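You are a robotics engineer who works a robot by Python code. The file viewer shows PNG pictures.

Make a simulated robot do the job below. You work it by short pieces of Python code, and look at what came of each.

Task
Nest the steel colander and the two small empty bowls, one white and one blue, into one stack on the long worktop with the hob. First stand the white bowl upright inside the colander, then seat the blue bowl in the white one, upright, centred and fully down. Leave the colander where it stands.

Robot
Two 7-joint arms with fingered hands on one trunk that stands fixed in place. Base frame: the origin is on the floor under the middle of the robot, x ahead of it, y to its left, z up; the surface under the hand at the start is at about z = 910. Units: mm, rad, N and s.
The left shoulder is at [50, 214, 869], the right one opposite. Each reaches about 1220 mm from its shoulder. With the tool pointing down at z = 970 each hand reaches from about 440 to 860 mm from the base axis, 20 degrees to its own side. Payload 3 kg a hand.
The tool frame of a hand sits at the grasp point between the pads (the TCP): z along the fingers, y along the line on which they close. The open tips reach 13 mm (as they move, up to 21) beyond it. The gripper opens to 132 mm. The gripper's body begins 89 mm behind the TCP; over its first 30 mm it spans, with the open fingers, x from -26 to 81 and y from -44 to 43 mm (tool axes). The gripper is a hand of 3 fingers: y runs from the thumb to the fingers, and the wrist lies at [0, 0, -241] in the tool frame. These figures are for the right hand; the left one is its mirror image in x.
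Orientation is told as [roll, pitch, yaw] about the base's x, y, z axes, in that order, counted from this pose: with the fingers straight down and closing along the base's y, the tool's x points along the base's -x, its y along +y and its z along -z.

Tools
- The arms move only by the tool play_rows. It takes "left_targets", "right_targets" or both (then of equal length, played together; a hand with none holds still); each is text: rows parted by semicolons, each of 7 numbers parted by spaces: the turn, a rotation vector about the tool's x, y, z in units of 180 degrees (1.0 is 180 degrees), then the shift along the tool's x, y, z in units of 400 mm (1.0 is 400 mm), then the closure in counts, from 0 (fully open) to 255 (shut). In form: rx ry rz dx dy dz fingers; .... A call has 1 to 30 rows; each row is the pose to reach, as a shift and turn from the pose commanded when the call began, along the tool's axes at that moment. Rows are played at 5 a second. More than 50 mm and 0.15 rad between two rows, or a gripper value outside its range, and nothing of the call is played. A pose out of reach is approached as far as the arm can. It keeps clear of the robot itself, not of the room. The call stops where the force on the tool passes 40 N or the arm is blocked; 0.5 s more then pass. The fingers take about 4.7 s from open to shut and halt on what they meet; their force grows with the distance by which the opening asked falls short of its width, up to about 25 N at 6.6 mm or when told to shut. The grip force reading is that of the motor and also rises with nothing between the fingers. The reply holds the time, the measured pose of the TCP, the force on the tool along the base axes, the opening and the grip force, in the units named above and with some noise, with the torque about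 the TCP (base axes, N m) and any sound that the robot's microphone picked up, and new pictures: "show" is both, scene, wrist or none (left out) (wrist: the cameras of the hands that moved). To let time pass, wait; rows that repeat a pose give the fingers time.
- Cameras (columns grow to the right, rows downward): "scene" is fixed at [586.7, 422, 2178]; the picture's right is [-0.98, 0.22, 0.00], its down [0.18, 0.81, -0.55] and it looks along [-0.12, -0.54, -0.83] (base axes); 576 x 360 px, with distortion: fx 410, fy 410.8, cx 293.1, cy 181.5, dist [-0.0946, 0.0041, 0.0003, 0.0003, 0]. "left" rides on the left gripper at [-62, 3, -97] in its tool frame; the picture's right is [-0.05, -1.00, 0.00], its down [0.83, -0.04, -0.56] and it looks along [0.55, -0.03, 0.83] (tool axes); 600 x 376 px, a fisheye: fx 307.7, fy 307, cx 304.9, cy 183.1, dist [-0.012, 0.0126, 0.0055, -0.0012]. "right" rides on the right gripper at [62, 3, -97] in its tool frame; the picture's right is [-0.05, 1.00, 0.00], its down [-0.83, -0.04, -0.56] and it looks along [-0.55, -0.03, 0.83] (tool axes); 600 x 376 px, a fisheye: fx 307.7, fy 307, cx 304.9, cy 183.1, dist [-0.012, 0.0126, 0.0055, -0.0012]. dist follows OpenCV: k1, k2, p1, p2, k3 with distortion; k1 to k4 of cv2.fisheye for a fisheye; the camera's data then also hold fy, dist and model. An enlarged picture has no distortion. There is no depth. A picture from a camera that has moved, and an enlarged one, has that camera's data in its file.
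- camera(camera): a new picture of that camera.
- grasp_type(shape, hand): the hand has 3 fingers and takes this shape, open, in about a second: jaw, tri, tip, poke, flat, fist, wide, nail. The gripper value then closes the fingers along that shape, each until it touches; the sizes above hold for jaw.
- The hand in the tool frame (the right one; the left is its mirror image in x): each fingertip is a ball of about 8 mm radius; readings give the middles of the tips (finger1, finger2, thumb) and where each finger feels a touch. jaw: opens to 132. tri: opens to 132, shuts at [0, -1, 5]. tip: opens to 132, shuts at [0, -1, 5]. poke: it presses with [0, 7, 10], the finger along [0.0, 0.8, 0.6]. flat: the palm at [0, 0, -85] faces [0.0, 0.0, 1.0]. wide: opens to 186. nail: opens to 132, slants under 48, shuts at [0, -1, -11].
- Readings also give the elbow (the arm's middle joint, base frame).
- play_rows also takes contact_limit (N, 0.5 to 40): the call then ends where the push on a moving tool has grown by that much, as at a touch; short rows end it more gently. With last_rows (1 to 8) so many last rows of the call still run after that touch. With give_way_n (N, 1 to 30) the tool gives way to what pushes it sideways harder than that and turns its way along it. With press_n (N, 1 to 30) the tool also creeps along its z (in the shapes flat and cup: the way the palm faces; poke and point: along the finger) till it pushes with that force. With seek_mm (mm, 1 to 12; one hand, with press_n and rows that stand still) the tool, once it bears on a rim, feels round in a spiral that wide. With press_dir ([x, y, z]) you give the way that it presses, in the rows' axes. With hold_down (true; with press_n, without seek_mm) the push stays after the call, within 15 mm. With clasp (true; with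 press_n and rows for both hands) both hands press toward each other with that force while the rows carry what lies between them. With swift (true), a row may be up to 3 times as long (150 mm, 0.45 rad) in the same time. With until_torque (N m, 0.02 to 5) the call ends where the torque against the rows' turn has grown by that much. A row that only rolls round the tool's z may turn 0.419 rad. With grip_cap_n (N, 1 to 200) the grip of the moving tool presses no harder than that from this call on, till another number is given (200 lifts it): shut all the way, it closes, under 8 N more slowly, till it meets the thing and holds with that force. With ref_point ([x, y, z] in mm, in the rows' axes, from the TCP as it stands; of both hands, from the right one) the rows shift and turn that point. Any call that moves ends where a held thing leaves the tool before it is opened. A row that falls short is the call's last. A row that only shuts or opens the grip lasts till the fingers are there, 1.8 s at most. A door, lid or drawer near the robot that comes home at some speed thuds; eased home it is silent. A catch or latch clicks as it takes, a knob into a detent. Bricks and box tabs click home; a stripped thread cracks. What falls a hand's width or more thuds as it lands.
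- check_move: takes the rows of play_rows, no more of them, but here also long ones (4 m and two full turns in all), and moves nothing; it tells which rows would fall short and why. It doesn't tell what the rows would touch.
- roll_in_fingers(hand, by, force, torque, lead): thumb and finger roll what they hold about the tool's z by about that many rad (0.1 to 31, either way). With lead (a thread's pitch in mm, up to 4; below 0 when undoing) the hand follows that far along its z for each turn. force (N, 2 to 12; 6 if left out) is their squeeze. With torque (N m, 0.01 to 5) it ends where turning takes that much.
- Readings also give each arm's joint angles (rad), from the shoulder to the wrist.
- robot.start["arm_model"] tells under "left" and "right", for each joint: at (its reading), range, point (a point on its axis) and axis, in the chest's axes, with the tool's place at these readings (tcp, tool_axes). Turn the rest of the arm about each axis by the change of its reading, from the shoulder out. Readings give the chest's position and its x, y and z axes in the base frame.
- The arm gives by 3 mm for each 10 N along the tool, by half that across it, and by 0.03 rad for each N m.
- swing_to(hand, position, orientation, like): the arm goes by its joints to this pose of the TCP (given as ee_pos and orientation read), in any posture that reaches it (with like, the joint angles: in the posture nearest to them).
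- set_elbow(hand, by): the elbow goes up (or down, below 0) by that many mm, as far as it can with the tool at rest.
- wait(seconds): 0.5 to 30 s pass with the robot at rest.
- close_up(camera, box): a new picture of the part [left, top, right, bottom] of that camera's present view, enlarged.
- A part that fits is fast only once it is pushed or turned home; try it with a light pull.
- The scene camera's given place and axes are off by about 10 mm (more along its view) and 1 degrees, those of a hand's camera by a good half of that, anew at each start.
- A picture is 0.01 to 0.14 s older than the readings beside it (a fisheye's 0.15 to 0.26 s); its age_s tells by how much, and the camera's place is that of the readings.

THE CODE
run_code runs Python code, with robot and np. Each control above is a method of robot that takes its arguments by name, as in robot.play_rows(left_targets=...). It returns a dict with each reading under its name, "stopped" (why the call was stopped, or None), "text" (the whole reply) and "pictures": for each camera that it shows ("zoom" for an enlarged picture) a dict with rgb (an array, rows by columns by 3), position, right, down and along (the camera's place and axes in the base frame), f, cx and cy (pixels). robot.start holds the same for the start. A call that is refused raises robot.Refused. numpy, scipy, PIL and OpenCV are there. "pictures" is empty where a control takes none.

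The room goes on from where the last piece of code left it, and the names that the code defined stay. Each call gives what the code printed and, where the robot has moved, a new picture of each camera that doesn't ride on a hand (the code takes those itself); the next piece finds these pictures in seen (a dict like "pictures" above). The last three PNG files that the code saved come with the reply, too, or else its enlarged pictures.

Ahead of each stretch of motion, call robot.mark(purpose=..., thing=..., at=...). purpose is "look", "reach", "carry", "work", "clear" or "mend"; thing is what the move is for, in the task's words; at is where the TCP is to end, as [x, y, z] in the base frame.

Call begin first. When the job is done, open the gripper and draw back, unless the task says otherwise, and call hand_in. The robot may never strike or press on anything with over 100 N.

Request:
begin()

```text
The code runs in /workdir/runs/start0.
time_s: 0.0
left_ee_pos: [435.9, -29.4, 1221.8]
left_orientation: [0.0, -0.001, -0.472]
left_contact_force: [0.2, -0.8, -0.3]
left_moment: [-0.02, -0.02, 0.01]
left_grip_width: 132.1
left_grip_force: 0.0
left_shape: jaw
left_fingertips: [[-12.5, 73.8, 4.3], [12.1, 73.9, 4.8], [-0.7, -74.8, 3.6]]
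left_joint angles: [-0.482, 0.066, -0.042, 0.251, 0.087, 0.644, 1.628]
left_elbow: [220.1, 98.3, 1495.5]
right_ee_pos: [353.4, -401.0, 1186.0]
right_orientation: [0.001, 0.001, -0.47]
right_contact_force: [-0.1, 0.6, -0.5]
right_moment: [0.0, 0.03, -0.01]
right_grip_width: 131.9
right_grip_force: 0.0
right_shape: jaw
right_fingertips: [[12.4, 74.8, 4.5], [-12.5, 74.5, 5.1], [0.6, -75.2, 4.5]]
right_joint angles: [0.443, -0.033, 0.068, 0.379, -0.136, 0.576, -1.553]
right_elbow: [129.1, -290.2, 1502.2]
chest position: [-0.1, 0.4, 954.1]
chest axes: [[1.0, 0.0, 0.0], [0.0, 1.0, 0.0], [0.0, 0.0, 1.0]]
at 0 s; pictures: scene
```

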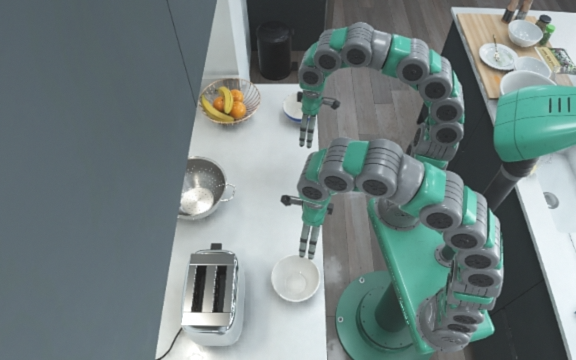

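```python
from PIL import Image
import cv2
print(robot.start.keys())
print(robot.start['arm_model'])
for k,v in robot.start['pictures'].items():
    print(k,{a:b for a,b in v.items() if a!='rgb'})
P={}
for c in ['scene','left','right']:
    r=robot.camera(camera=c)
    p=r['pictures'][c]
    P[c]=p
    print(c,{a:b for a,b in p.items() if a!='rgb'})
    Image.fromarray(p['rgb']).resize((p['rgb'].shape[1]*2,p['rgb'].shape[0]*2),Image.LANCZOS).save(f'{c}0.png')
```

```text
dict_keys(['stopped', 'text', 'time_s', 'left_ee_pos', 'left_orientation', 'left_contact_force', 'left_moment', 'left_grip_width', 'left_grip_force', 'left_shape', 'left_fingertips', 'left_joint angles', 'left_elbow', 'right_ee_pos', 'right_orientation', 'right_contact_force', 'right_moment', 'right_grip_width', 'right_grip_force', 'right_shape', 'right_fingertips', 'right_joint angles', 'right_elbow', 'chest position', 'chest axes', 'pictures', 'arm_model'])
{'left': {'at': [-0.48154, 0.06685, -0.04206, 0.25203, 0.08814, 0.64368, 1.62857], 'range': [[-2.46091, 2.46091], [-0.41888, 0.64577], [-0.62832, 0.62832], [-0.29671, 0.64577], [-2.86234, 2.86234], [-0.68068, 0.68068], [-3.00197, 3.00197]], 'point': [[50.0, 213.8, -85.0], [63.4, 206.7, 150.7], [88.7, 189.9, 299.1], [219.2, 96.1, 541.9], [280.3, 60.3, 568.6], [435.2, -30.4, 509.8], [435.2, -30.4, 449.8]], 'axis': [[0.0, 0.0, 1.0], [1.3895, 2.6588, 0.0], [-1.737, 0.9077, 0.3987], [1.9055, 3.5015, 0.3296], [-0.8078, 0.4727, -0.3522], [1.5152, 2.5892, 0.0003], [0.0, -0.0001, 1.0]], 'slides': [False, False, False, False, False, False, False], 'tcp': [435.2, -30.3, 268.4], 'tool_axes': [[-0.8908, 0.4544, 0.0001], [0.4544, 0.8908, 0.0001], [0.0, 0.0001, -1.0]]}, 'right': {'at': [0.44419, -0.03264, 0.06789, 0.37786, -0.13648, 0.57578, -1.55352], 'range': [[-2.46091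, 2.46091], [-0.41888, 0.64577], [-0.62832, 0.62832], [-0.29671, 0.64577], [-2.86234, 2.86234], [-0.68068, 0.68068], [-3.00197, 3.00197]], 'point': [[50.0, -213.7, -85.0], [43.3, -210.6, 151.3], [27.8, -208.9, 301.9], [127.3, -291.2, 546.5], [194.6, -323.9, 558.3], [352.1, -400.4, 474.1], [352.1, -400.4, 414.1]], 'axis': [[0.0, 0.0, -1.0], [1.289, 2.709, 0.0], [1.7974, -0.8552, 0.1952], [1.655, 3.6014, 0.5393], [0.8885, -0.4316, 0.1556], [1.3107, 2.6985, 0.0011], [0.0001, 0.0004, -1.0]], 'slides': [False, False, False, False, False, False, False], 'tcp': [352.1, -400.3, 232.8], 'tool_axes': [[-0.8918, 0.4524, 0.0001], [0.4524, 0.8918, 0.0004], [0.0001, 0.0004, -1.0]]}}
scene {'position': array([ 586.7,  422. , 2178. ]), 'right': array([-0.9753,  0.221 ,  0.    ]), 'down': array([ 0.1844,  0.8134, -0.5517]), 'along': array([-0.1219, -0.538 , -0.8341]), 'f': 410.0, 'cx': 293.1, 'cy': 181.5, 'fy': 410.8, 'dist': array([-0.0946,  0.0041,  0.0003,  0.0003,  0.    ]), 'model': 'radial', 'age_s': 0.024}
right {'position': array([ 297.3, -369.5, 1284.2]), 'right': array([ 0.4976,  0.8674, -0.0012]), 'down': array([ 0.7225, -0.4137,  0.5539]), 'along': array([ 0.48  , -0.2765, -0.8325]), 'f': 307.7, 'cx': 304.9, 'cy': 183.1, 'fy': 307.0, 'dist': array([-0.012 ,  0.0126,  0.0055, -0.0012]), 'model': 'fisheye', 'age_s': 0.196}
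left {'position': array([ 492.1,  -55.3, 1319.1]), 'right': array([-4.074e-01, -9.133e-01,  7.000e-04]), 'down': array([-0.7584,  0.3387,  0.5568]), 'along': array([-0.5087,  0.2263, -0.8307]), 'f': 307.7, 'cx': 304.9, 'cy': 183.1, 'fy': 307.0, 'dist': array([-0.012 ,  0.0126,  0.0055, -0.0012]), 'model': 'fisheye', 'age_s': 0.166}
scene {'position': array([ 586.7,  422. , 2178. ]), 'right': array([-0.9753,  0.221 ,  0.    ]), 'down': array([ 0.1844,  0.8134, -0.5517]), 'along': array([-0.1219, -0.538 , -0.8341]), 'f': 410.0, 'cx': 293.1, 'cy': 181.5, 'fy': 410.8, 'dist': array([-0.0946,  0.0041,  0.0003,  0.0003,  0.    ]), 'model': 'radial', 'age_s': 0.024}
left {'position': array([ 492.1,  -55.3, 1319.1]), 'right': array([-4.074e-01, -9.133e-01,  7.000e-04]), 'down': array([-0.7584,  0.3387,  0.5568]), 'along': array([-0.5087,  0.2263, -0.8307]), 'f': 307.7, 'cx': 304.9, 'cy': 183.1, 'fy': 307.0, 'dist': array([-0.012 ,  0.0126,  0.0055, -0.0012]), 'model': 'fisheye', 'age_s': 0.166}
right {'position': array([ 297.3, -369.5, 1284.2]), 'right': array([ 0.4976,  0.8674, -0.0012]), 'down': array([ 0.7225, -0.4137,  0.5539]), 'along': array([ 0.48  , -0.2765, -0.8325]), 'f': 307.7, 'cx': 304.9, 'cy': 183.1, 'fy': 307.0, 'dist': array([-0.012 ,  0.0126,  0.0055, -0.0012]), 'model': 'fisheye', 'age_s': 0.196}
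at 0 s; pictures: scene0.png, left0.png, right0.png
```

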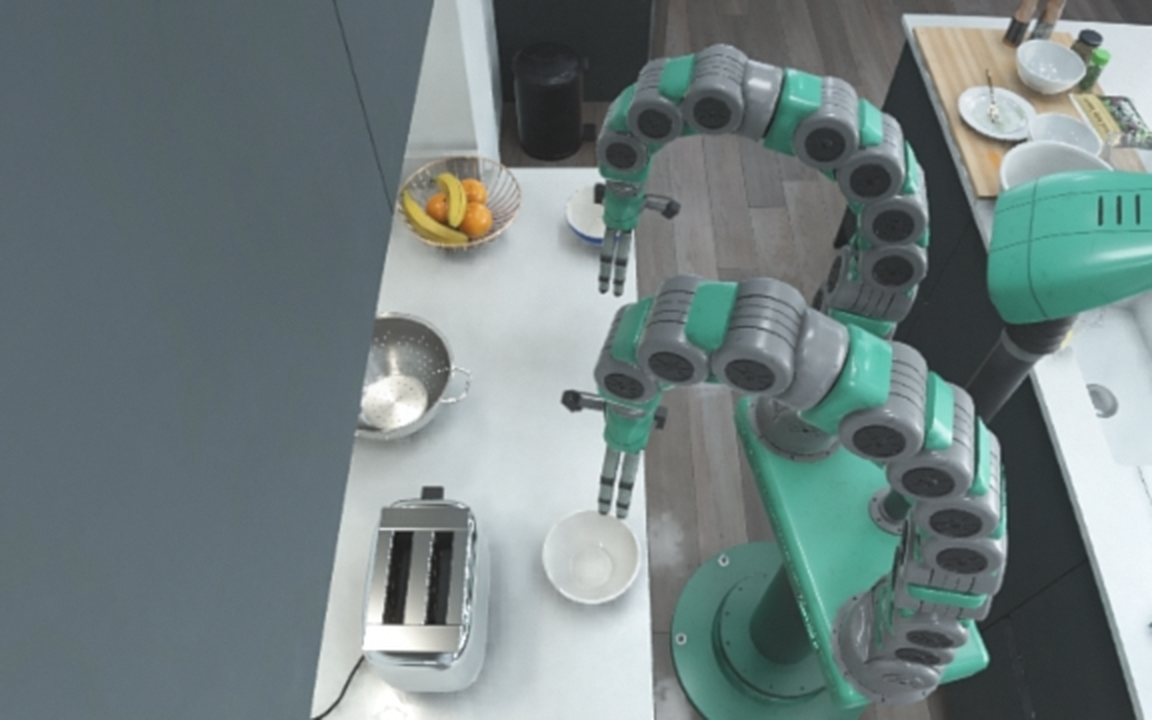

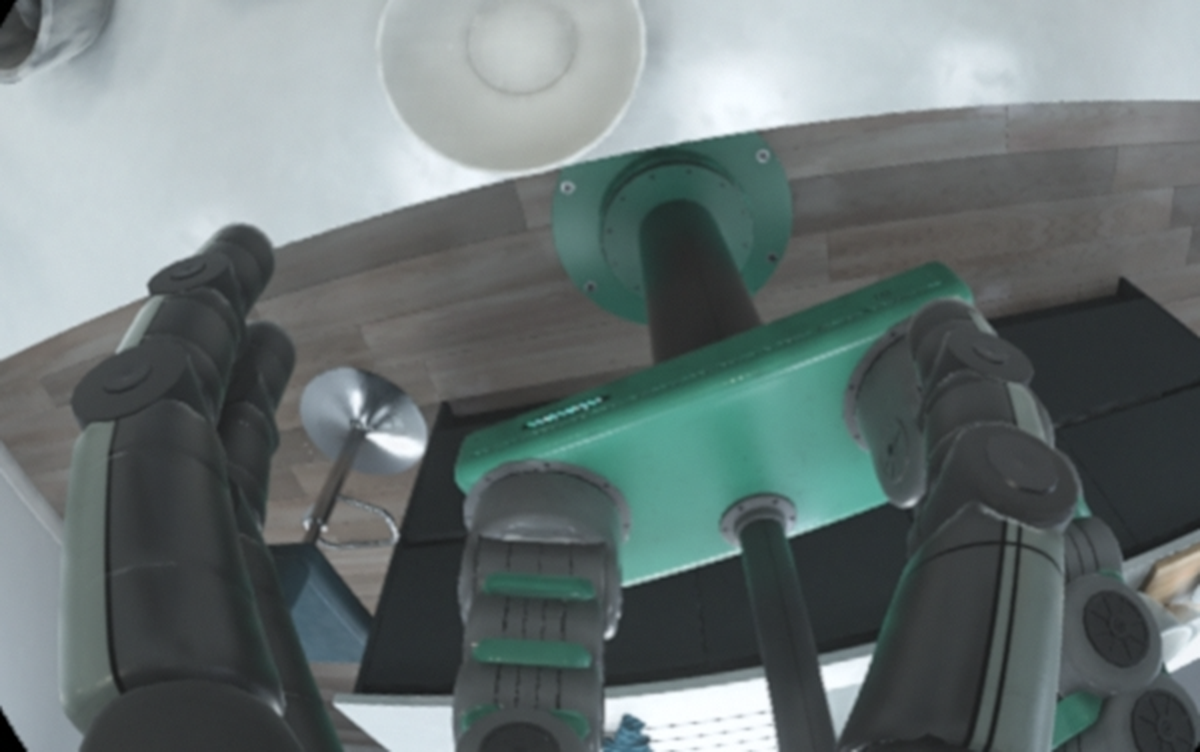

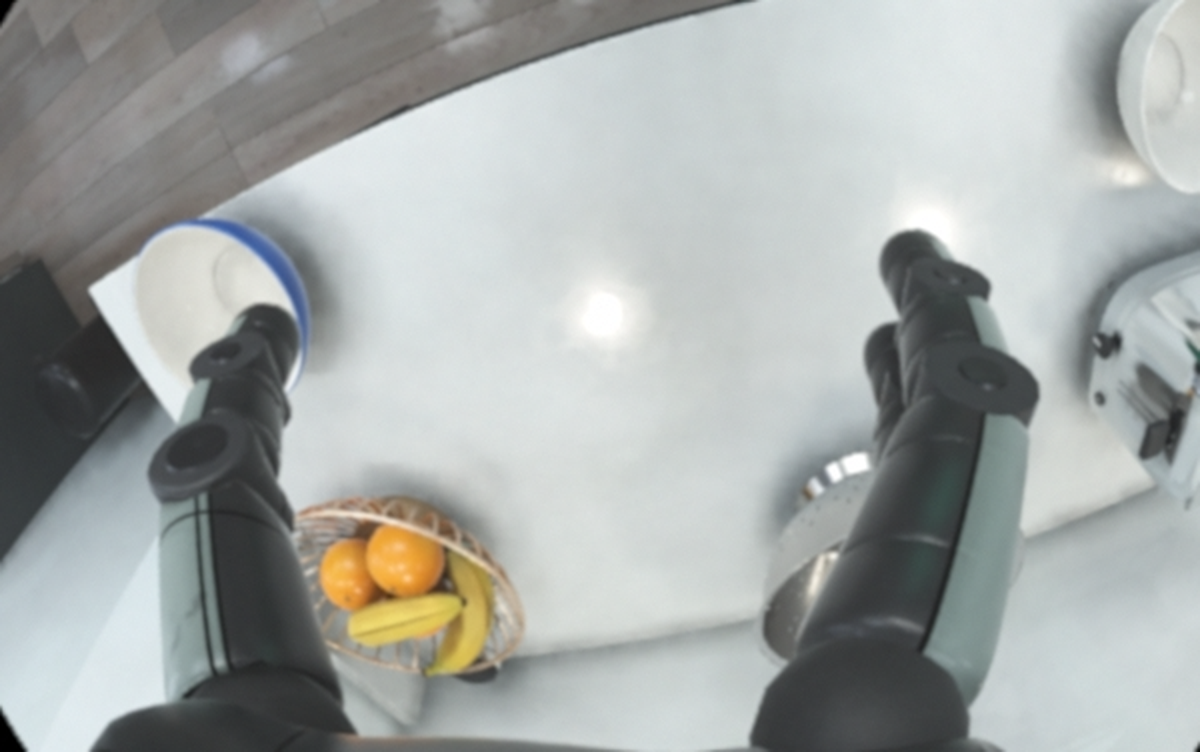

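```python
Z={}
def zoom(name,cam,box):
    r=robot.close_up(camera=cam,box=box)
    p=r['pictures']['zoom']
    Z[name]=p
    print(name,p['rgb'].shape,{a:b for a,b in p.items() if a!='rgb'})
    im=Image.fromarray(p['rgb'])
    im.resize((im.width*2,im.height*2),Image.LANCZOS).save(name+'.png')
    return p
zoom('s_col','scene',[150,145,270,230])
zoom('s_white','scene',[250,245,346,310])
zoom('s_blue','scene',[256,78,352,138])
```

```text
s_col (358, 576, 3) {'position': array([ 586.7,  422. , 2178. ]), 'right': array([-0.9753,  0.221 ,  0.    ]), 'down': array([ 0.1844,  0.8134, -0.5517]), 'along': array([-0.1219, -0.538 , -0.8341]), 'f': 1710.1, 'cx': 638.5, 'cy': 153.8, 'age_s': 0.024}
s_white (358, 576, 3) {'position': array([ 586.7,  422. , 2178. ]), 'right': array([-0.9753,  0.221 ,  0.    ]), 'down': array([ 0.1844,  0.8134, -0.5517]), 'along': array([-0.1219, -0.538 , -0.8341]), 'f': 2222.9, 'cx': 261.0, 'cy': -344.6, 'age_s': 0.024}
s_blue (358, 576, 3) {'position': array([ 586.7,  422. , 2178. ]), 'right': array([-0.9753,  0.221 ,  0.    ]), 'down': array([ 0.1844,  0.8134, -0.5517]), 'along': array([-0.1219, -0.538 , -0.8341]), 'f': 2420.6, 'cx': 222.9, 'cy': 614.9, 'age_s': 0.024}
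at 0 s; pictures: s_col.png, s_white.png, s_blue.png
```

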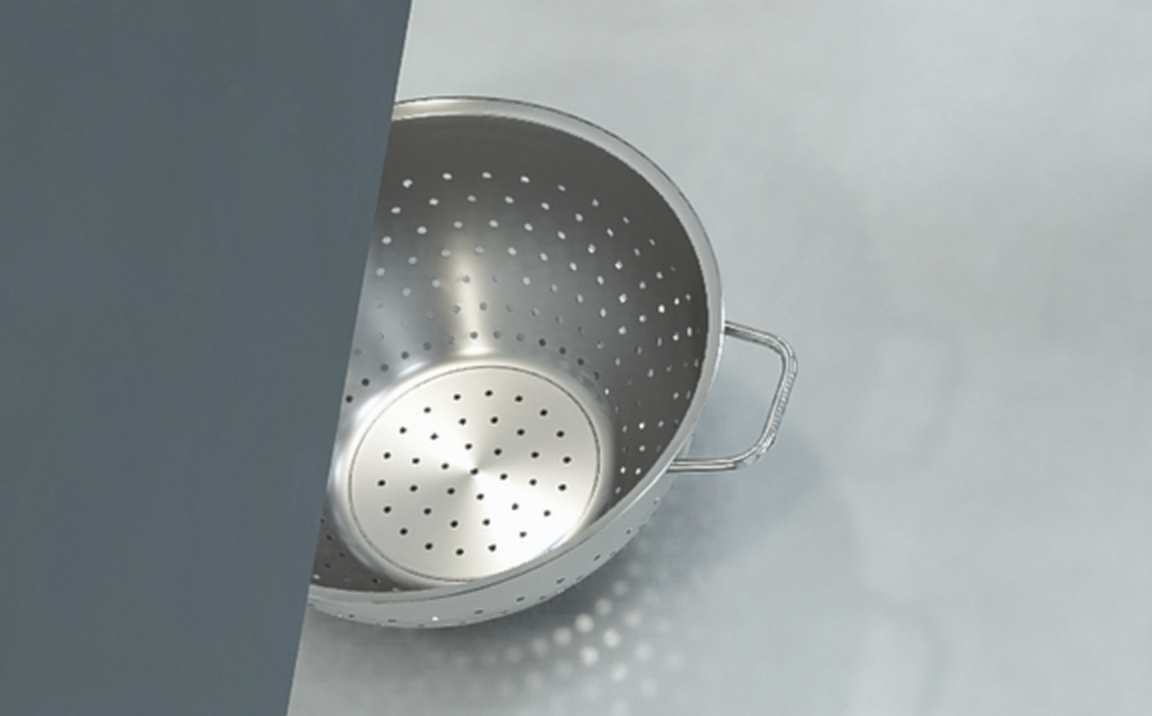

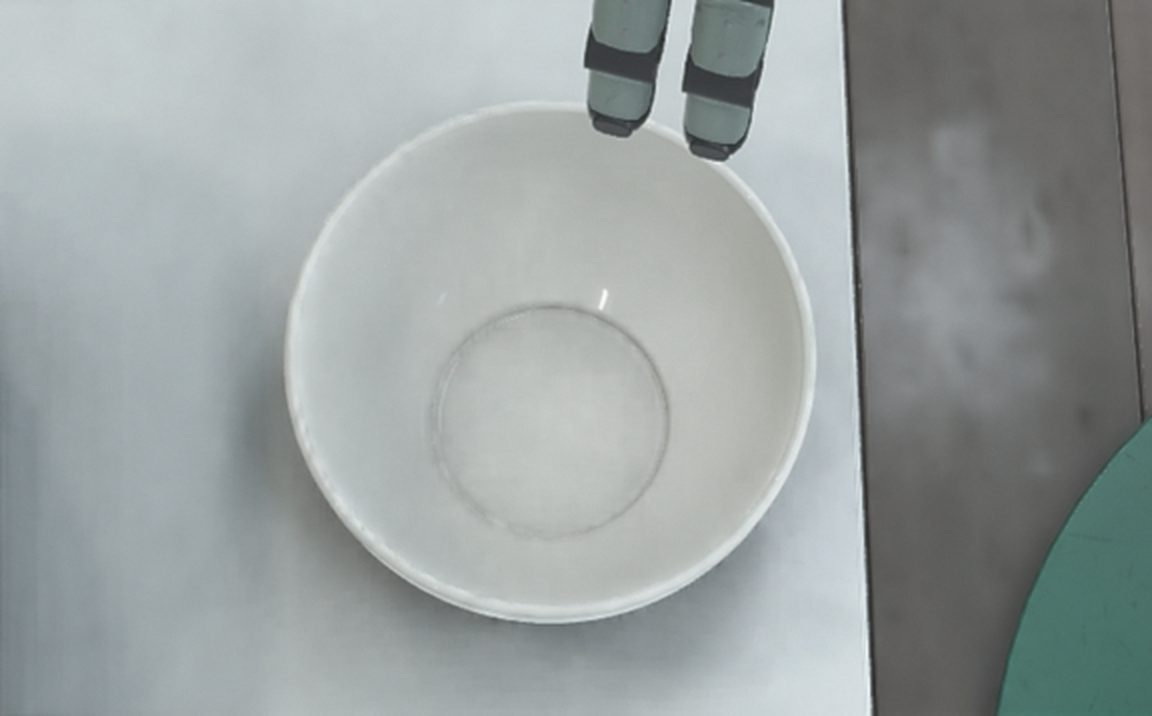

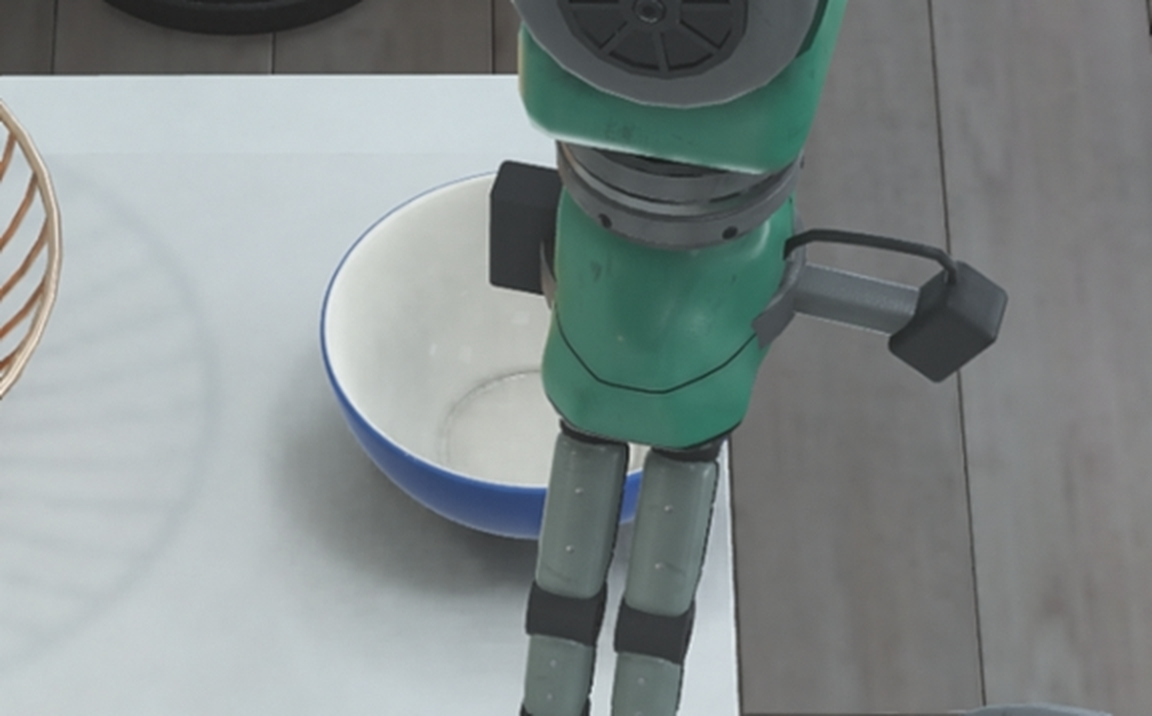

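```python
zoom('l_white','left',[170,0,340,106])
zoom('r_blue','right',[30,90,200,215])
zoom('r_col','right',[350,205,550,355])
```

```text
l_white (600, 600, 3) {'position': array([ 492.1,  -55.3, 1319.1]), 'right': array([-4.074e-01, -9.133e-01,  7.000e-04]), 'down': array([-0.7584,  0.3387,  0.5568]), 'along': array([-0.5087,  0.2263, -0.8307]), 'f': 891.1, 'cx': 483.2, 'cy': 743.6, 'age_s': 0.166}
r_blue (600, 600, 3) {'position': array([ 297.3, -369.5, 1284.2]), 'right': array([ 0.4976,  0.8674, -0.0012]), 'down': array([ 0.7225, -0.4137,  0.5539]), 'along': array([ 0.48  , -0.2765, -0.8325]), 'f': 636.2, 'cx': 826.6, 'cy': 394.1, 'age_s': 0.196}
r_col (600, 600, 3) {'position': array([ 297.3, -369.5, 1284.2]), 'right': array([ 0.4976,  0.8674, -0.0012]), 'down': array([ 0.7225, -0.4137,  0.5539]), 'along': array([ 0.48  , -0.2765, -0.8325]), 'f': 573.4, 'cx': -85.0, 'cy': 38.5, 'age_s': 0.196}
at 0 s; pictures: l_white.png, r_blue.png, r_col.png
```

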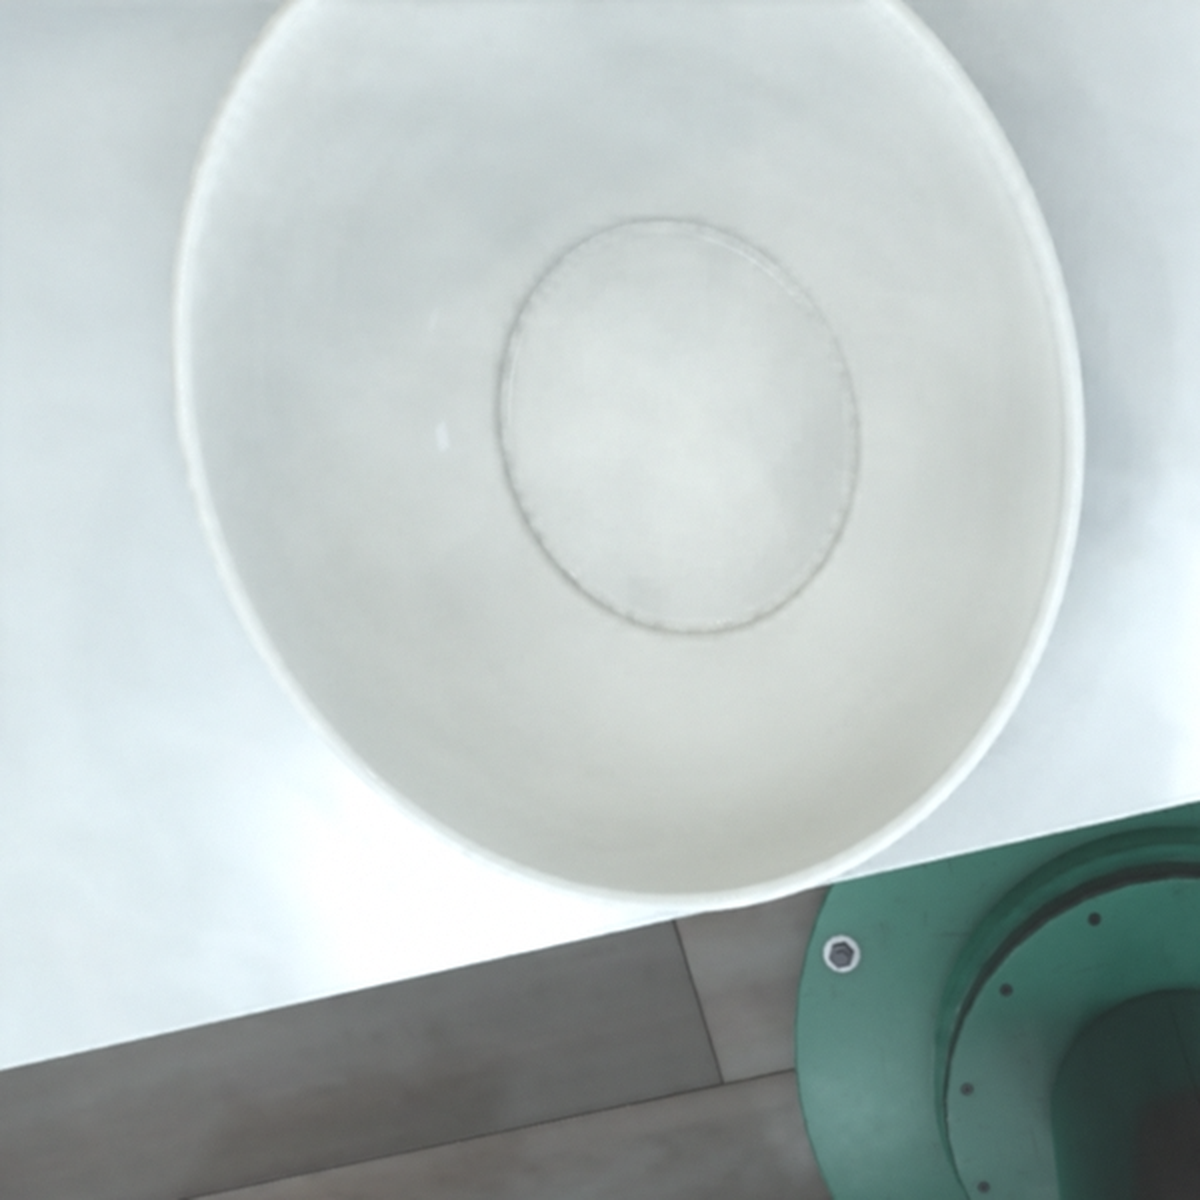

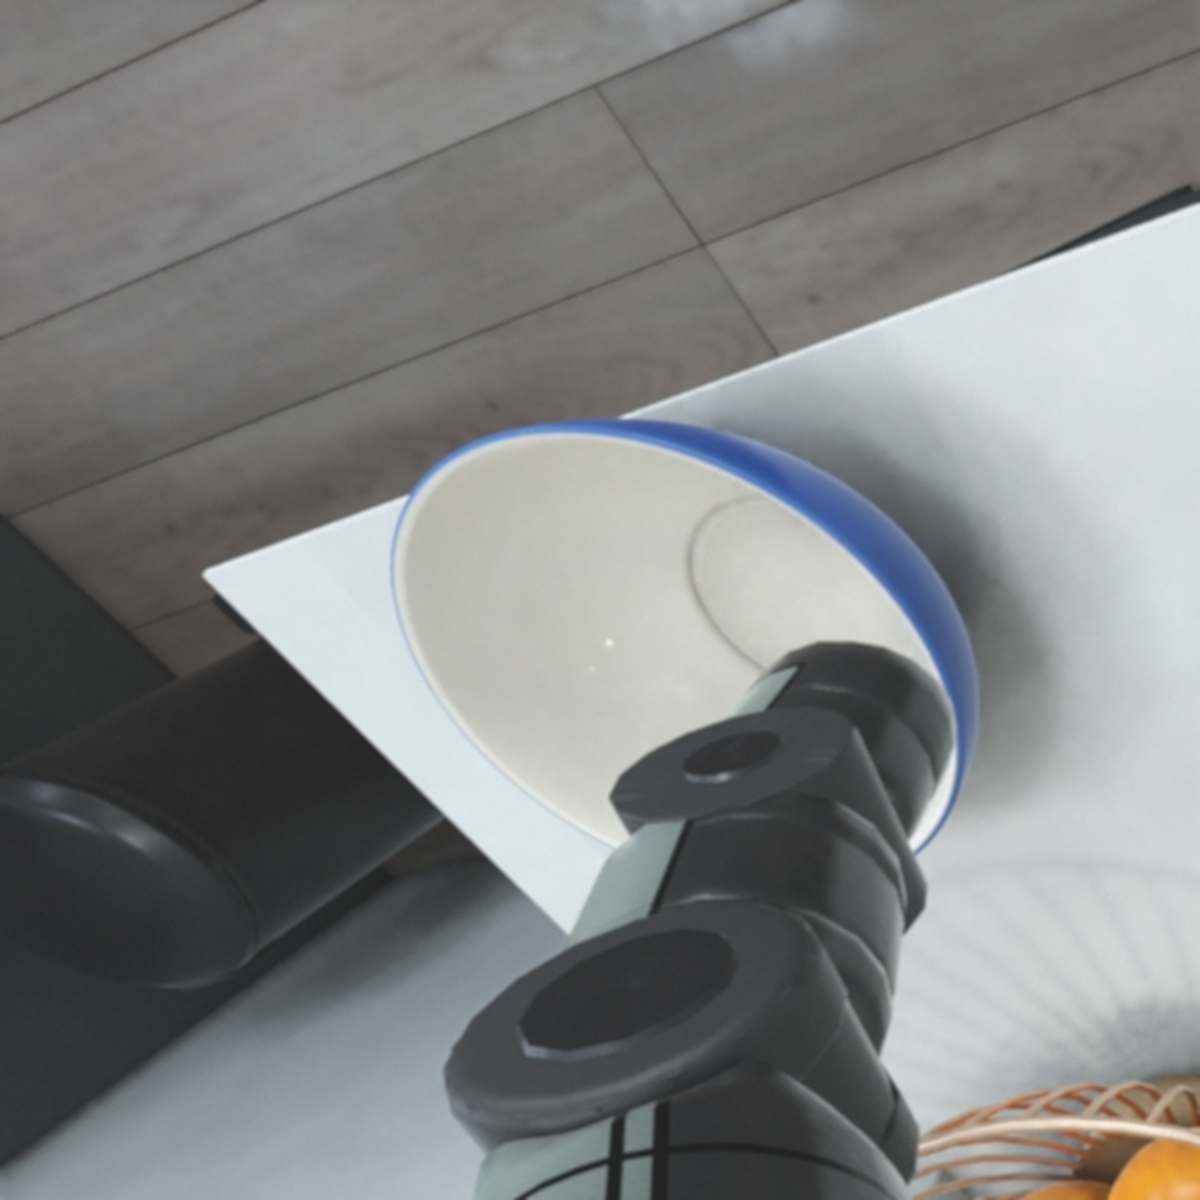

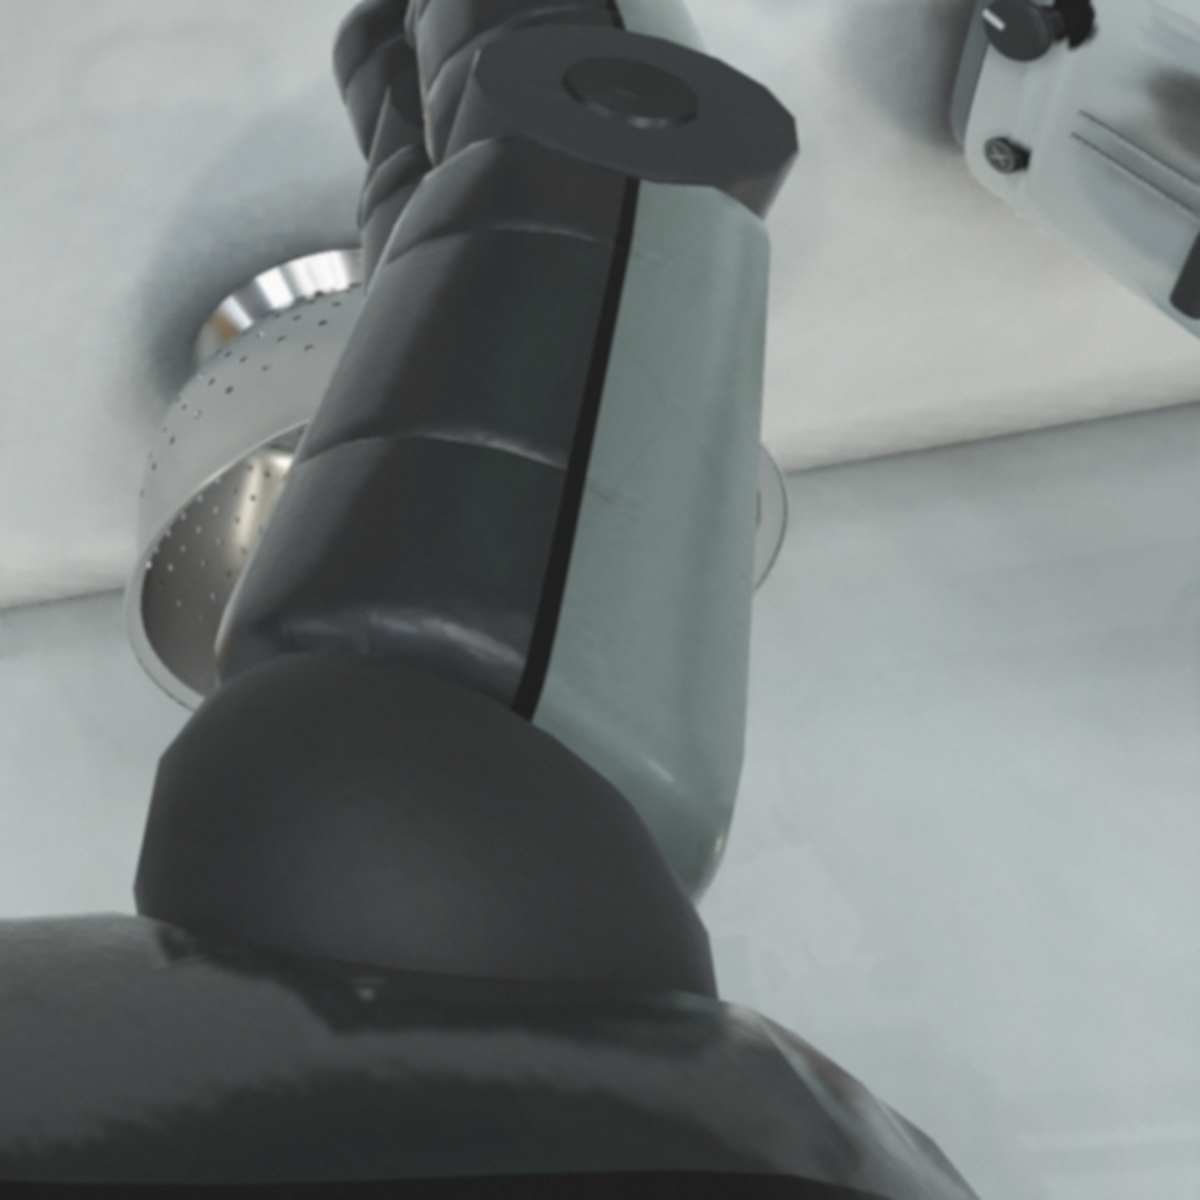

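```python
from scipy.optimize import least_squares
from scipy.spatial.transform import Rotation as Rot
def ray(p,uv):
    uv=np.atleast_2d(np.array(uv,float))
    K=np.array([[p['f'],0,p['cx']],[0,p.get('fy',p['f']),p['cy']],[0,0,1]])
    m=p.get('model')
    if m=='fisheye':
        n=cv2.fisheye.undistortPoints(uv.reshape(-1,1,2),K,np.array(p['dist']).reshape(4,1)).reshape(-1,2)
    elif m=='radial':
        n=cv2.undistortPoints(uv.reshape(-1,1,2),K,np.array(p['dist'])).reshape(-1,2)
    else:
        n=(uv-[p['cx'],p['cy']])/p['f']
    d=n[:,:1]*p['right']+n[:,1:]*p['down']+p['along']
    return d/np.linalg.norm(d,axis=1,keepdims=True)
def proj(p,X):
    X=np.atleast_2d(np.array(X,float))-p['position']
    c=np.stack([X@p['right'],X@p['down'],X@p['along']],1)
    m=p.get('model')
    if m=='fisheye':
        r=np.hypot(c[:,0],c[:,1]);th=np.arctan2(r,c[:,2]);k=p['dist']
        td=th*(1+k[0]*th**2+k[1]*th**4+k[2]*th**6+k[3]*th**8)
        n=c[:,:2]/np.maximum(r,1e-9)[:,None]*td[:,None]
    else:
        n=c[:,:2]/c[:,2:]
        if m=='radial':
            k=p['dist'];r2=(n**2).sum(1);x,y=n.T
            f=1+k[0]*r2+k[1]*r2**2+k[4]*r2**3
            n=np.stack([x*f+2*k[2]*x*y+k[3]*(r2+2*x*x),y*f+k[2]*(r2+2*y*y)+2*k[3]*x*y],1)
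    return n*[p['f'],p.get('fy',p['f'])]+[p['cx'],p['cy']]
def onz(p,uv,z):
    d=ray(p,uv);t=(z-p['position'][2])/d[:,2]
    return p['position']+d*t[:,None]
def h(a): return (np.array(a,float)+0.5)/2-0.5
def circ(X):
    A=np.c_[2*X[:,:2],np.ones(len(X))];s=np.linalg.lstsq(A,(X[:,:2]**2).sum(1),rcond=None)[0]
    r=np.sqrt(s[2]+s[0]**2+s[1]**2)
    return np.round([s[0],s[1],r,np.std(np.linalg.norm(X[:,:2]-s[:2],axis=1))],1)
np.set_printoptions(suppress=True,precision=3,linewidth=160)
W_s=h([(285,360),(310,254),(380,162),(470,112),(545,101),(750,190),(800,275),(816,360),(795,460),(730,555),(640,612),(550,622),(450,603),(360,545),(305,455)])
W_l=h([(290,0),(215,125),(178,260),(174,370),(200,520),(270,670),(370,785),(500,868),(670,908),(830,880),(950,795),(1040,660),(1084,450),(1060,260),(1000,120),(905,0)])
Wb_s=h([(436,420),(470,340),(550,303),(630,335),(668,420),(635,505),(550,540),(470,505)])
Wb_l=h([(498,400),(540,280),(660,217),(790,280),(858,440),(820,565),(700,633),(560,570)])
B_s=h([(321,330),(340,260),(400,205),(490,172),(345,400),(400,452),(470,480),(540,489),(640,475)])
B_r=h([(391,570),(410,497),(470,448),(560,431),(660,444),(760,488),(850,555),(920,635),(958,730),(950,810),(915,853),(605,843),(520,790),(450,715),(408,640)])
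C_s=h([(396,102),(460,96),(560,110),(650,160),(705,230),(724,320),(710,400),(670,470),(600,535),(520,578),(420,601),(315,597)])
C_r=h([(305,421),(230,465),(165,525),(130,590),(130,640),(160,688),(190,710),(765,448),(787,510),(775,560),(755,590)])
for z in [960,970,980,990,1000]:
    print(z,'white',circ(onz(Z['s_white'],W_s,z)),circ(onz(Z['l_white'],W_l,z)),'blue',circ(onz(Z['s_blue'],B_s,z)),circ(onz(Z['r_blue'],B_r,z)))
for z in [910,920,930]:
    print(z,'whitebase',circ(onz(Z['s_white'],Wb_s,z)),circ(onz(Z['l_white'],Wb_l,z)), 'col base',onz(Z['s_col'],h([(474,471)]),z))
for z in [1000,1020,1040,1060]:
    print(z,'col',circ(onz(Z['s_col'],C_s,z)),circ(onz(Z['r_col'],C_r,z)))
print('edge scene',onz(Z['s_white'],h([(842,0),(873,715)]),910),onz(Z['s_blue'],h([(728,440),(742,715),(0,76),(515,74)]),910))
print('edge left',onz(Z['l_white'],h([(0,1070),(1199,800)]),910))
print('edge right',onz(Z['r_blue'],h([(203,574),(1199,203),(568,935)]),910))
print('wall',onz(Z['r_col'],h([(0,608),(1199,402)]),910))
for z in [1350,1400,1450,1500,2100]:
    print('cab',z,onz(Z['s_col'],h([(411,0),(287,715)]),z))
```

```text
960 white [479.5 -15.3  76.2   0.8] [493.7   7.1  78.4   0.4] blue [ 294.2 -720.8   75.8    0.3] [ 314.  -703.5   75.4    0.6]
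970 white [480.4 -11.7  75.5   0.8] [493.7   5.3  76.2   0.4] blue [ 296.6 -711.4   75.2    0.3] [ 313.5 -693.2   73.1    0.6]
980 white [481.3  -8.1  74.9   0.8] [493.6   3.6  74.    0.4] blue [ 299.  -702.    74.6    0.3] [ 313.  -682.9   70.8    0.6]
990 white [482.1  -4.5  74.3   0.8] [493.6   1.9  71.9   0.4] blue [ 301.4 -692.6   74.     0.3] [ 312.4 -672.6   68.5    0.6]
1000 white [483.   -0.9  73.7   0.8] [493.5   0.1  69.7   0.4] blue [ 303.8 -683.3   73.3    0.3] [ 311.9 -662.3   66.1    0.5]
910 whitebase [479.1 -13.4  34.9   0.6] [493.6   6.3  35.3   0.2] col base [[ 757.669 -390.311  910.   ]]
920 whitebase [480.   -9.9  34.6   0.6] [493.5   4.8  34.5   0.2] col base [[ 756.321 -383.905  920.   ]]
930 whitebase [480.8  -6.5  34.3   0.6] [493.5   3.3  33.6   0.2] col base [[ 754.972 -377.498  930.   ]]
1000 col [ 760.1 -401.   124.     0.5] [ 814.4 -368.5  132.4    0.7]
1020 col [ 757.1 -387.   121.9    0.5] [ 778.  -368.6  123.1    0.6]
1040 col [ 754.2 -373.   119.8    0.5] [ 741.6 -368.6  113.7    0.6]
1060 col [ 751.2 -359.1  117.7    0.5] [ 705.2 -368.7  104.4    0.5]
edge scene [[ 361.351 -124.207  910.   ]
 [ 409.924   90.307  910.   ]] [[ 230.94  -699.243  910.   ]
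 [ 257.836 -577.32   910.   ]
 [ 449.612 -935.805  910.   ]
 [ 262.115 -894.407  910.   ]]
edge left [[445.333 218.012 910.   ]
 [386.794 -64.432 910.   ]]
edge right [[ 212.617 -853.397  910.   ]
 [ 286.837 -505.832  910.   ]
 [ 364.794 -888.159  910.   ]]
wall [[ 873.593 -589.996  910.   ]
 [1003.614  -15.013  910.   ]]
cab 1350 [[ 701.314 -282.351 1350.   ]
 [ 754.638  -42.95  1350.   ]]
cab 1400 [[ 694.393 -239.817 1400.   ]
 [ 744.497  -14.874 1400.   ]]
cab 1450 [[ 687.472 -197.284 1450.   ]
 [ 734.356   13.203 1450.   ]]
cab 1500 [[ 680.55  -154.751 1500.   ]
 [ 724.215   41.28  1500.   ]]
cab 2100 [[ 597.497  355.648 2100.   ]
 [ 602.52   378.2   2100.   ]]
at 0 s; pictures: none, as the robot has not moved
```

```python
zoom('r_fing','right',[400,95,560,255])
zoom('s_cab','scene',[130,0,280,130])
zoom('s_hands','scene',[240,60,400,270])
def Rof(o):
    return Rot.from_euler('xyz',o).as_matrix()@np.diag([-1,1,-1.])
S=robot.start
print(Rof(S['right_orientation']).T)
def totool(p,pos,o):
    R=Rof(o);q=dict(p)
    q['position']=R.T@(p['position']-np.array(pos))
    for k in ['right','down','along']: q[k]=R.T@p[k]
    return q
pt=totool(P['right'],S['right_ee_pos'],S['right_orientation'])
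print({a:b for a,b in pt.items() if a!='rgb'})
def onx(p,uv,x):
    d=ray(p,uv);t=(x-p['position'][0])/d[:,0]
    return p['position']+d*t[:,None]
print(onx(pt,h([(860,740),(982,372),(950,278)]),22),onx(pt,h([(915,263)]),12))
print(onx(pt,h([(200,445),(226,353)]),11),onx(pt,h([(266,336)]),0))
```

```text
r_fing (600, 600, 3) {'position': array([ 297.3, -369.5, 1284.2]), 'right': array([ 0.498,  0.867, -0.001]), 'down': array([ 0.723, -0.414,  0.554]), 'along': array([ 0.48 , -0.277, -0.833]), 'f': 735.1, 'cx': -235.3, 'cy': 327.9, 'age_s': 0.196}
s_cab (358, 576, 3) {'position': array([ 586.7,  422. , 2178. ]), 'right': array([-0.975,  0.221,  0.   ]), 'down': array([ 0.184,  0.813, -0.552]), 'along': array([-0.122, -0.538, -0.834]), 'f': 1076.9, 'cx': 527.3, 'cy': 493.6, 'age_s': 0.024}
s_hands (358, 576, 3) {'position': array([ 586.7,  422. , 2178. ]), 'right': array([-0.975,  0.221,  0.   ]), 'down': array([ 0.184,  0.813, -0.552]), 'along': array([-0.122, -0.538, -0.834]), 'f': 691.9, 'cx': 241.6, 'cy': 207.7, 'age_s': 0.024}
[[-0.892  0.453  0.001]
 [ 0.453  0.892  0.001]
 [-0.     0.001 -1.   ]]
{'position': array([ 64.381,   2.776, -98.133]), 'right': array([-0.051,  0.999,  0.002]), 'down': array([-0.831, -0.041, -0.555]), 'along': array([-0.554, -0.03 ,  0.832]), 'f': 307.7, 'cx': 304.9, 'cy': 183.1, 'fy': 307.0, 'dist': array([-0.012,  0.013,  0.005, -0.001]), 'model': 'fisheye', 'age_s': 0.196}
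[[ 22.     18.228 -83.383]
 [ 22.     49.666 -39.399]
 [ 22.     59.132 -11.184]] [[12.    67.145 16.857]]
[[ 11.    -66.467 -35.919]
 [ 11.    -78.099  -7.185]] [[  0.    -86.004  18.574]]
at 0 s; pictures: r_fing.png, s_cab.png, s_hands.png
```

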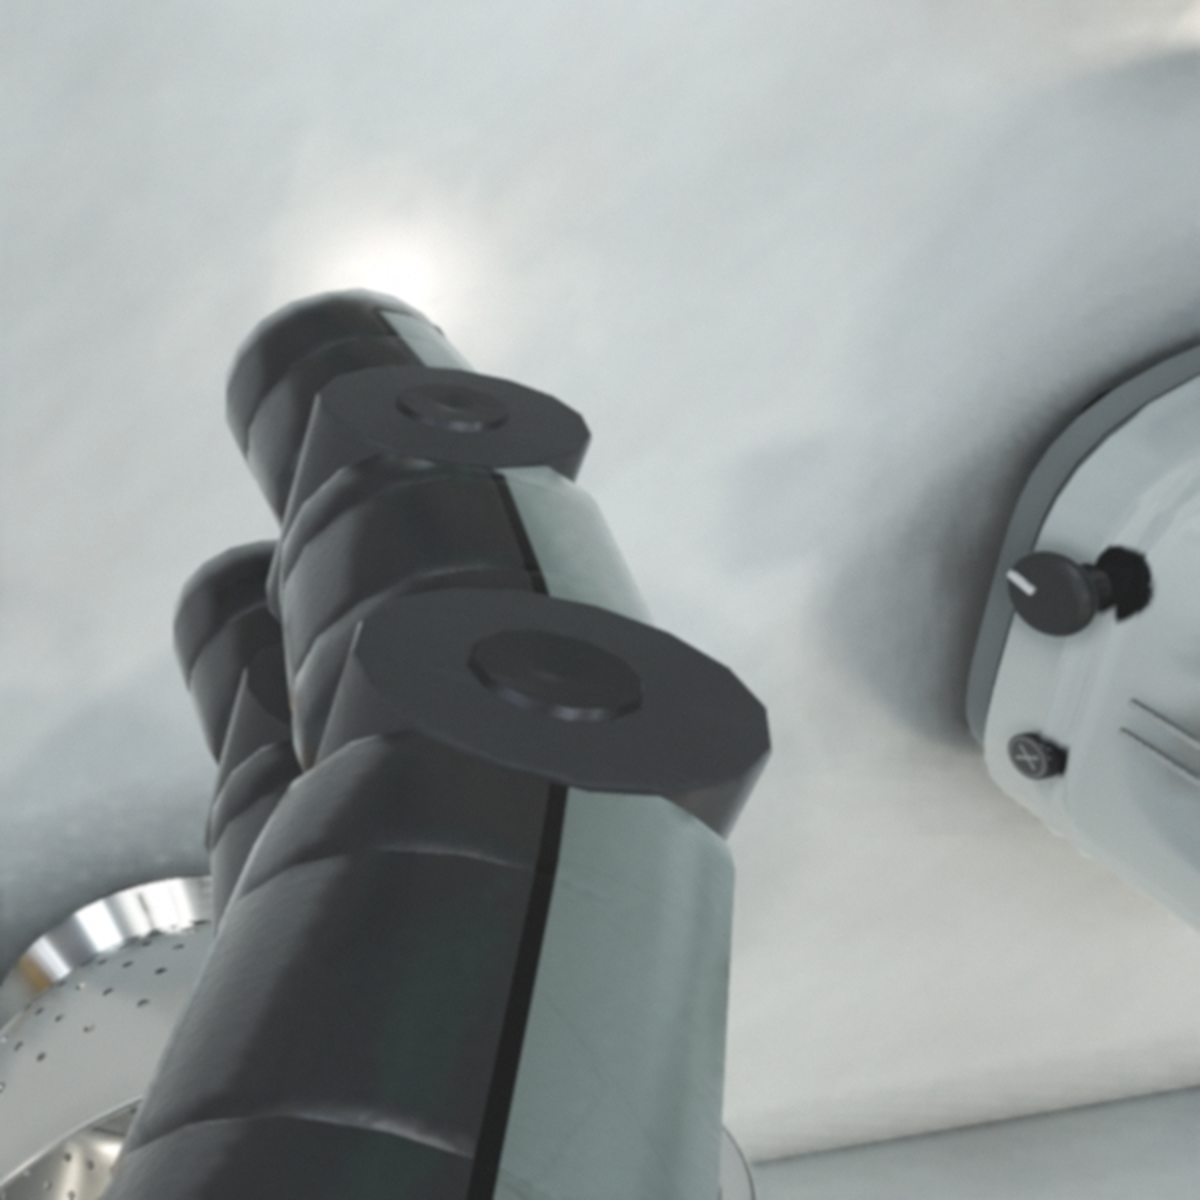

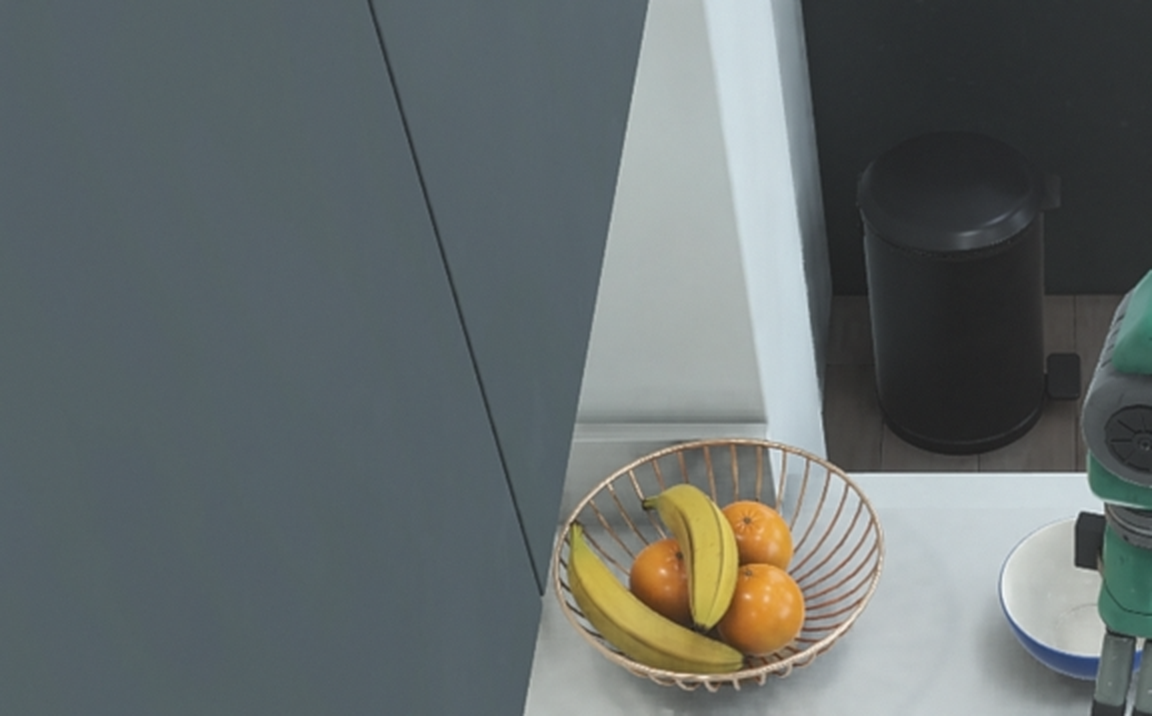

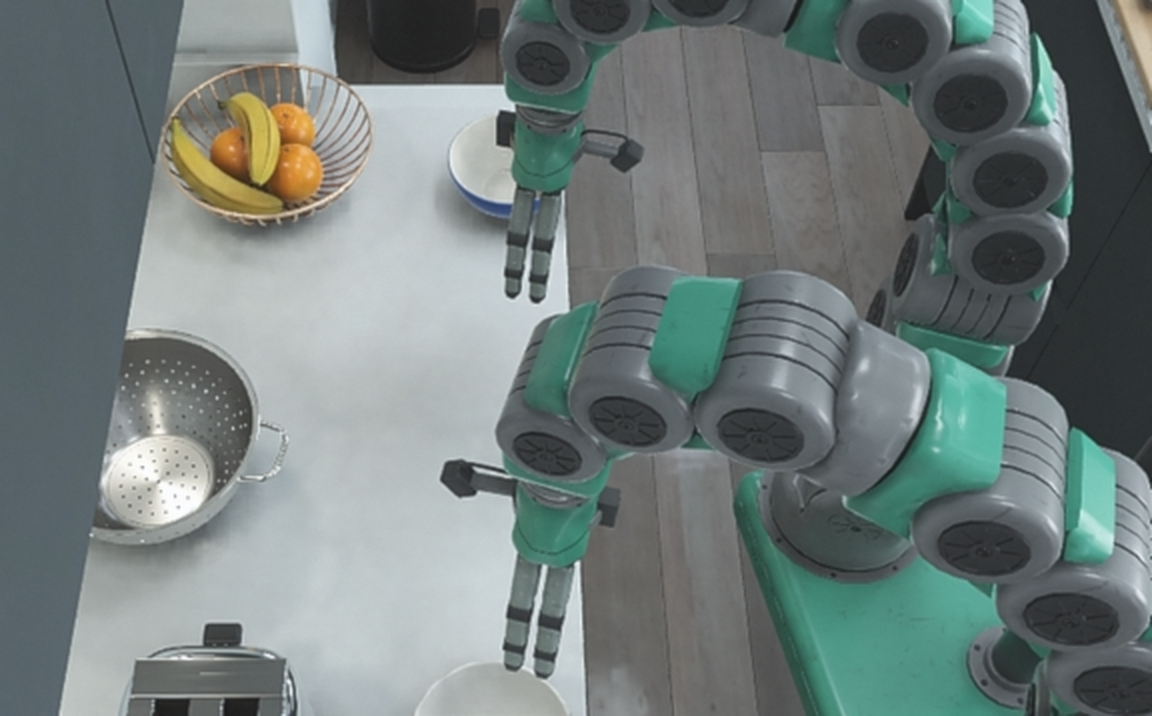

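```python
zoom('r_thumb','right',[85,130,175,210])
zoom('l_fing','left',[65,95,185,215])
zoom('l_thumb','left',[430,130,520,210])
```

```text
r_thumb (600, 600, 3) {'position': array([ 297.3, -369.5, 1284.2]), 'right': array([ 0.498,  0.867, -0.001]), 'down': array([ 0.723, -0.414,  0.554]), 'along': array([ 0.48 , -0.277, -0.833]), 'f': 1391.7, 'cx': 1226.6, 'cy': 373.8, 'age_s': 0.196}
l_fing (600, 600, 3) {'position': array([ 492.1,  -55.3, 1319.1]), 'right': array([-0.407, -0.913,  0.001]), 'down': array([-0.758,  0.339,  0.557]), 'along': array([-0.509,  0.226, -0.831]), 'f': 973.2, 'cx': 1001.1, 'cy': 419.6, 'age_s': 0.166}
l_thumb (600, 600, 3) {'position': array([ 492.1,  -55.3, 1319.1]), 'right': array([-0.407, -0.913,  0.001]), 'down': array([-0.758,  0.339,  0.557]), 'along': array([-0.509,  0.226, -0.831]), 'f': 1419.6, 'cx': -612.9, 'cy': 374.6, 'age_s': 0.166}
at 0 s; pictures: r_thumb.png, l_fing.png, l_thumb.png
```

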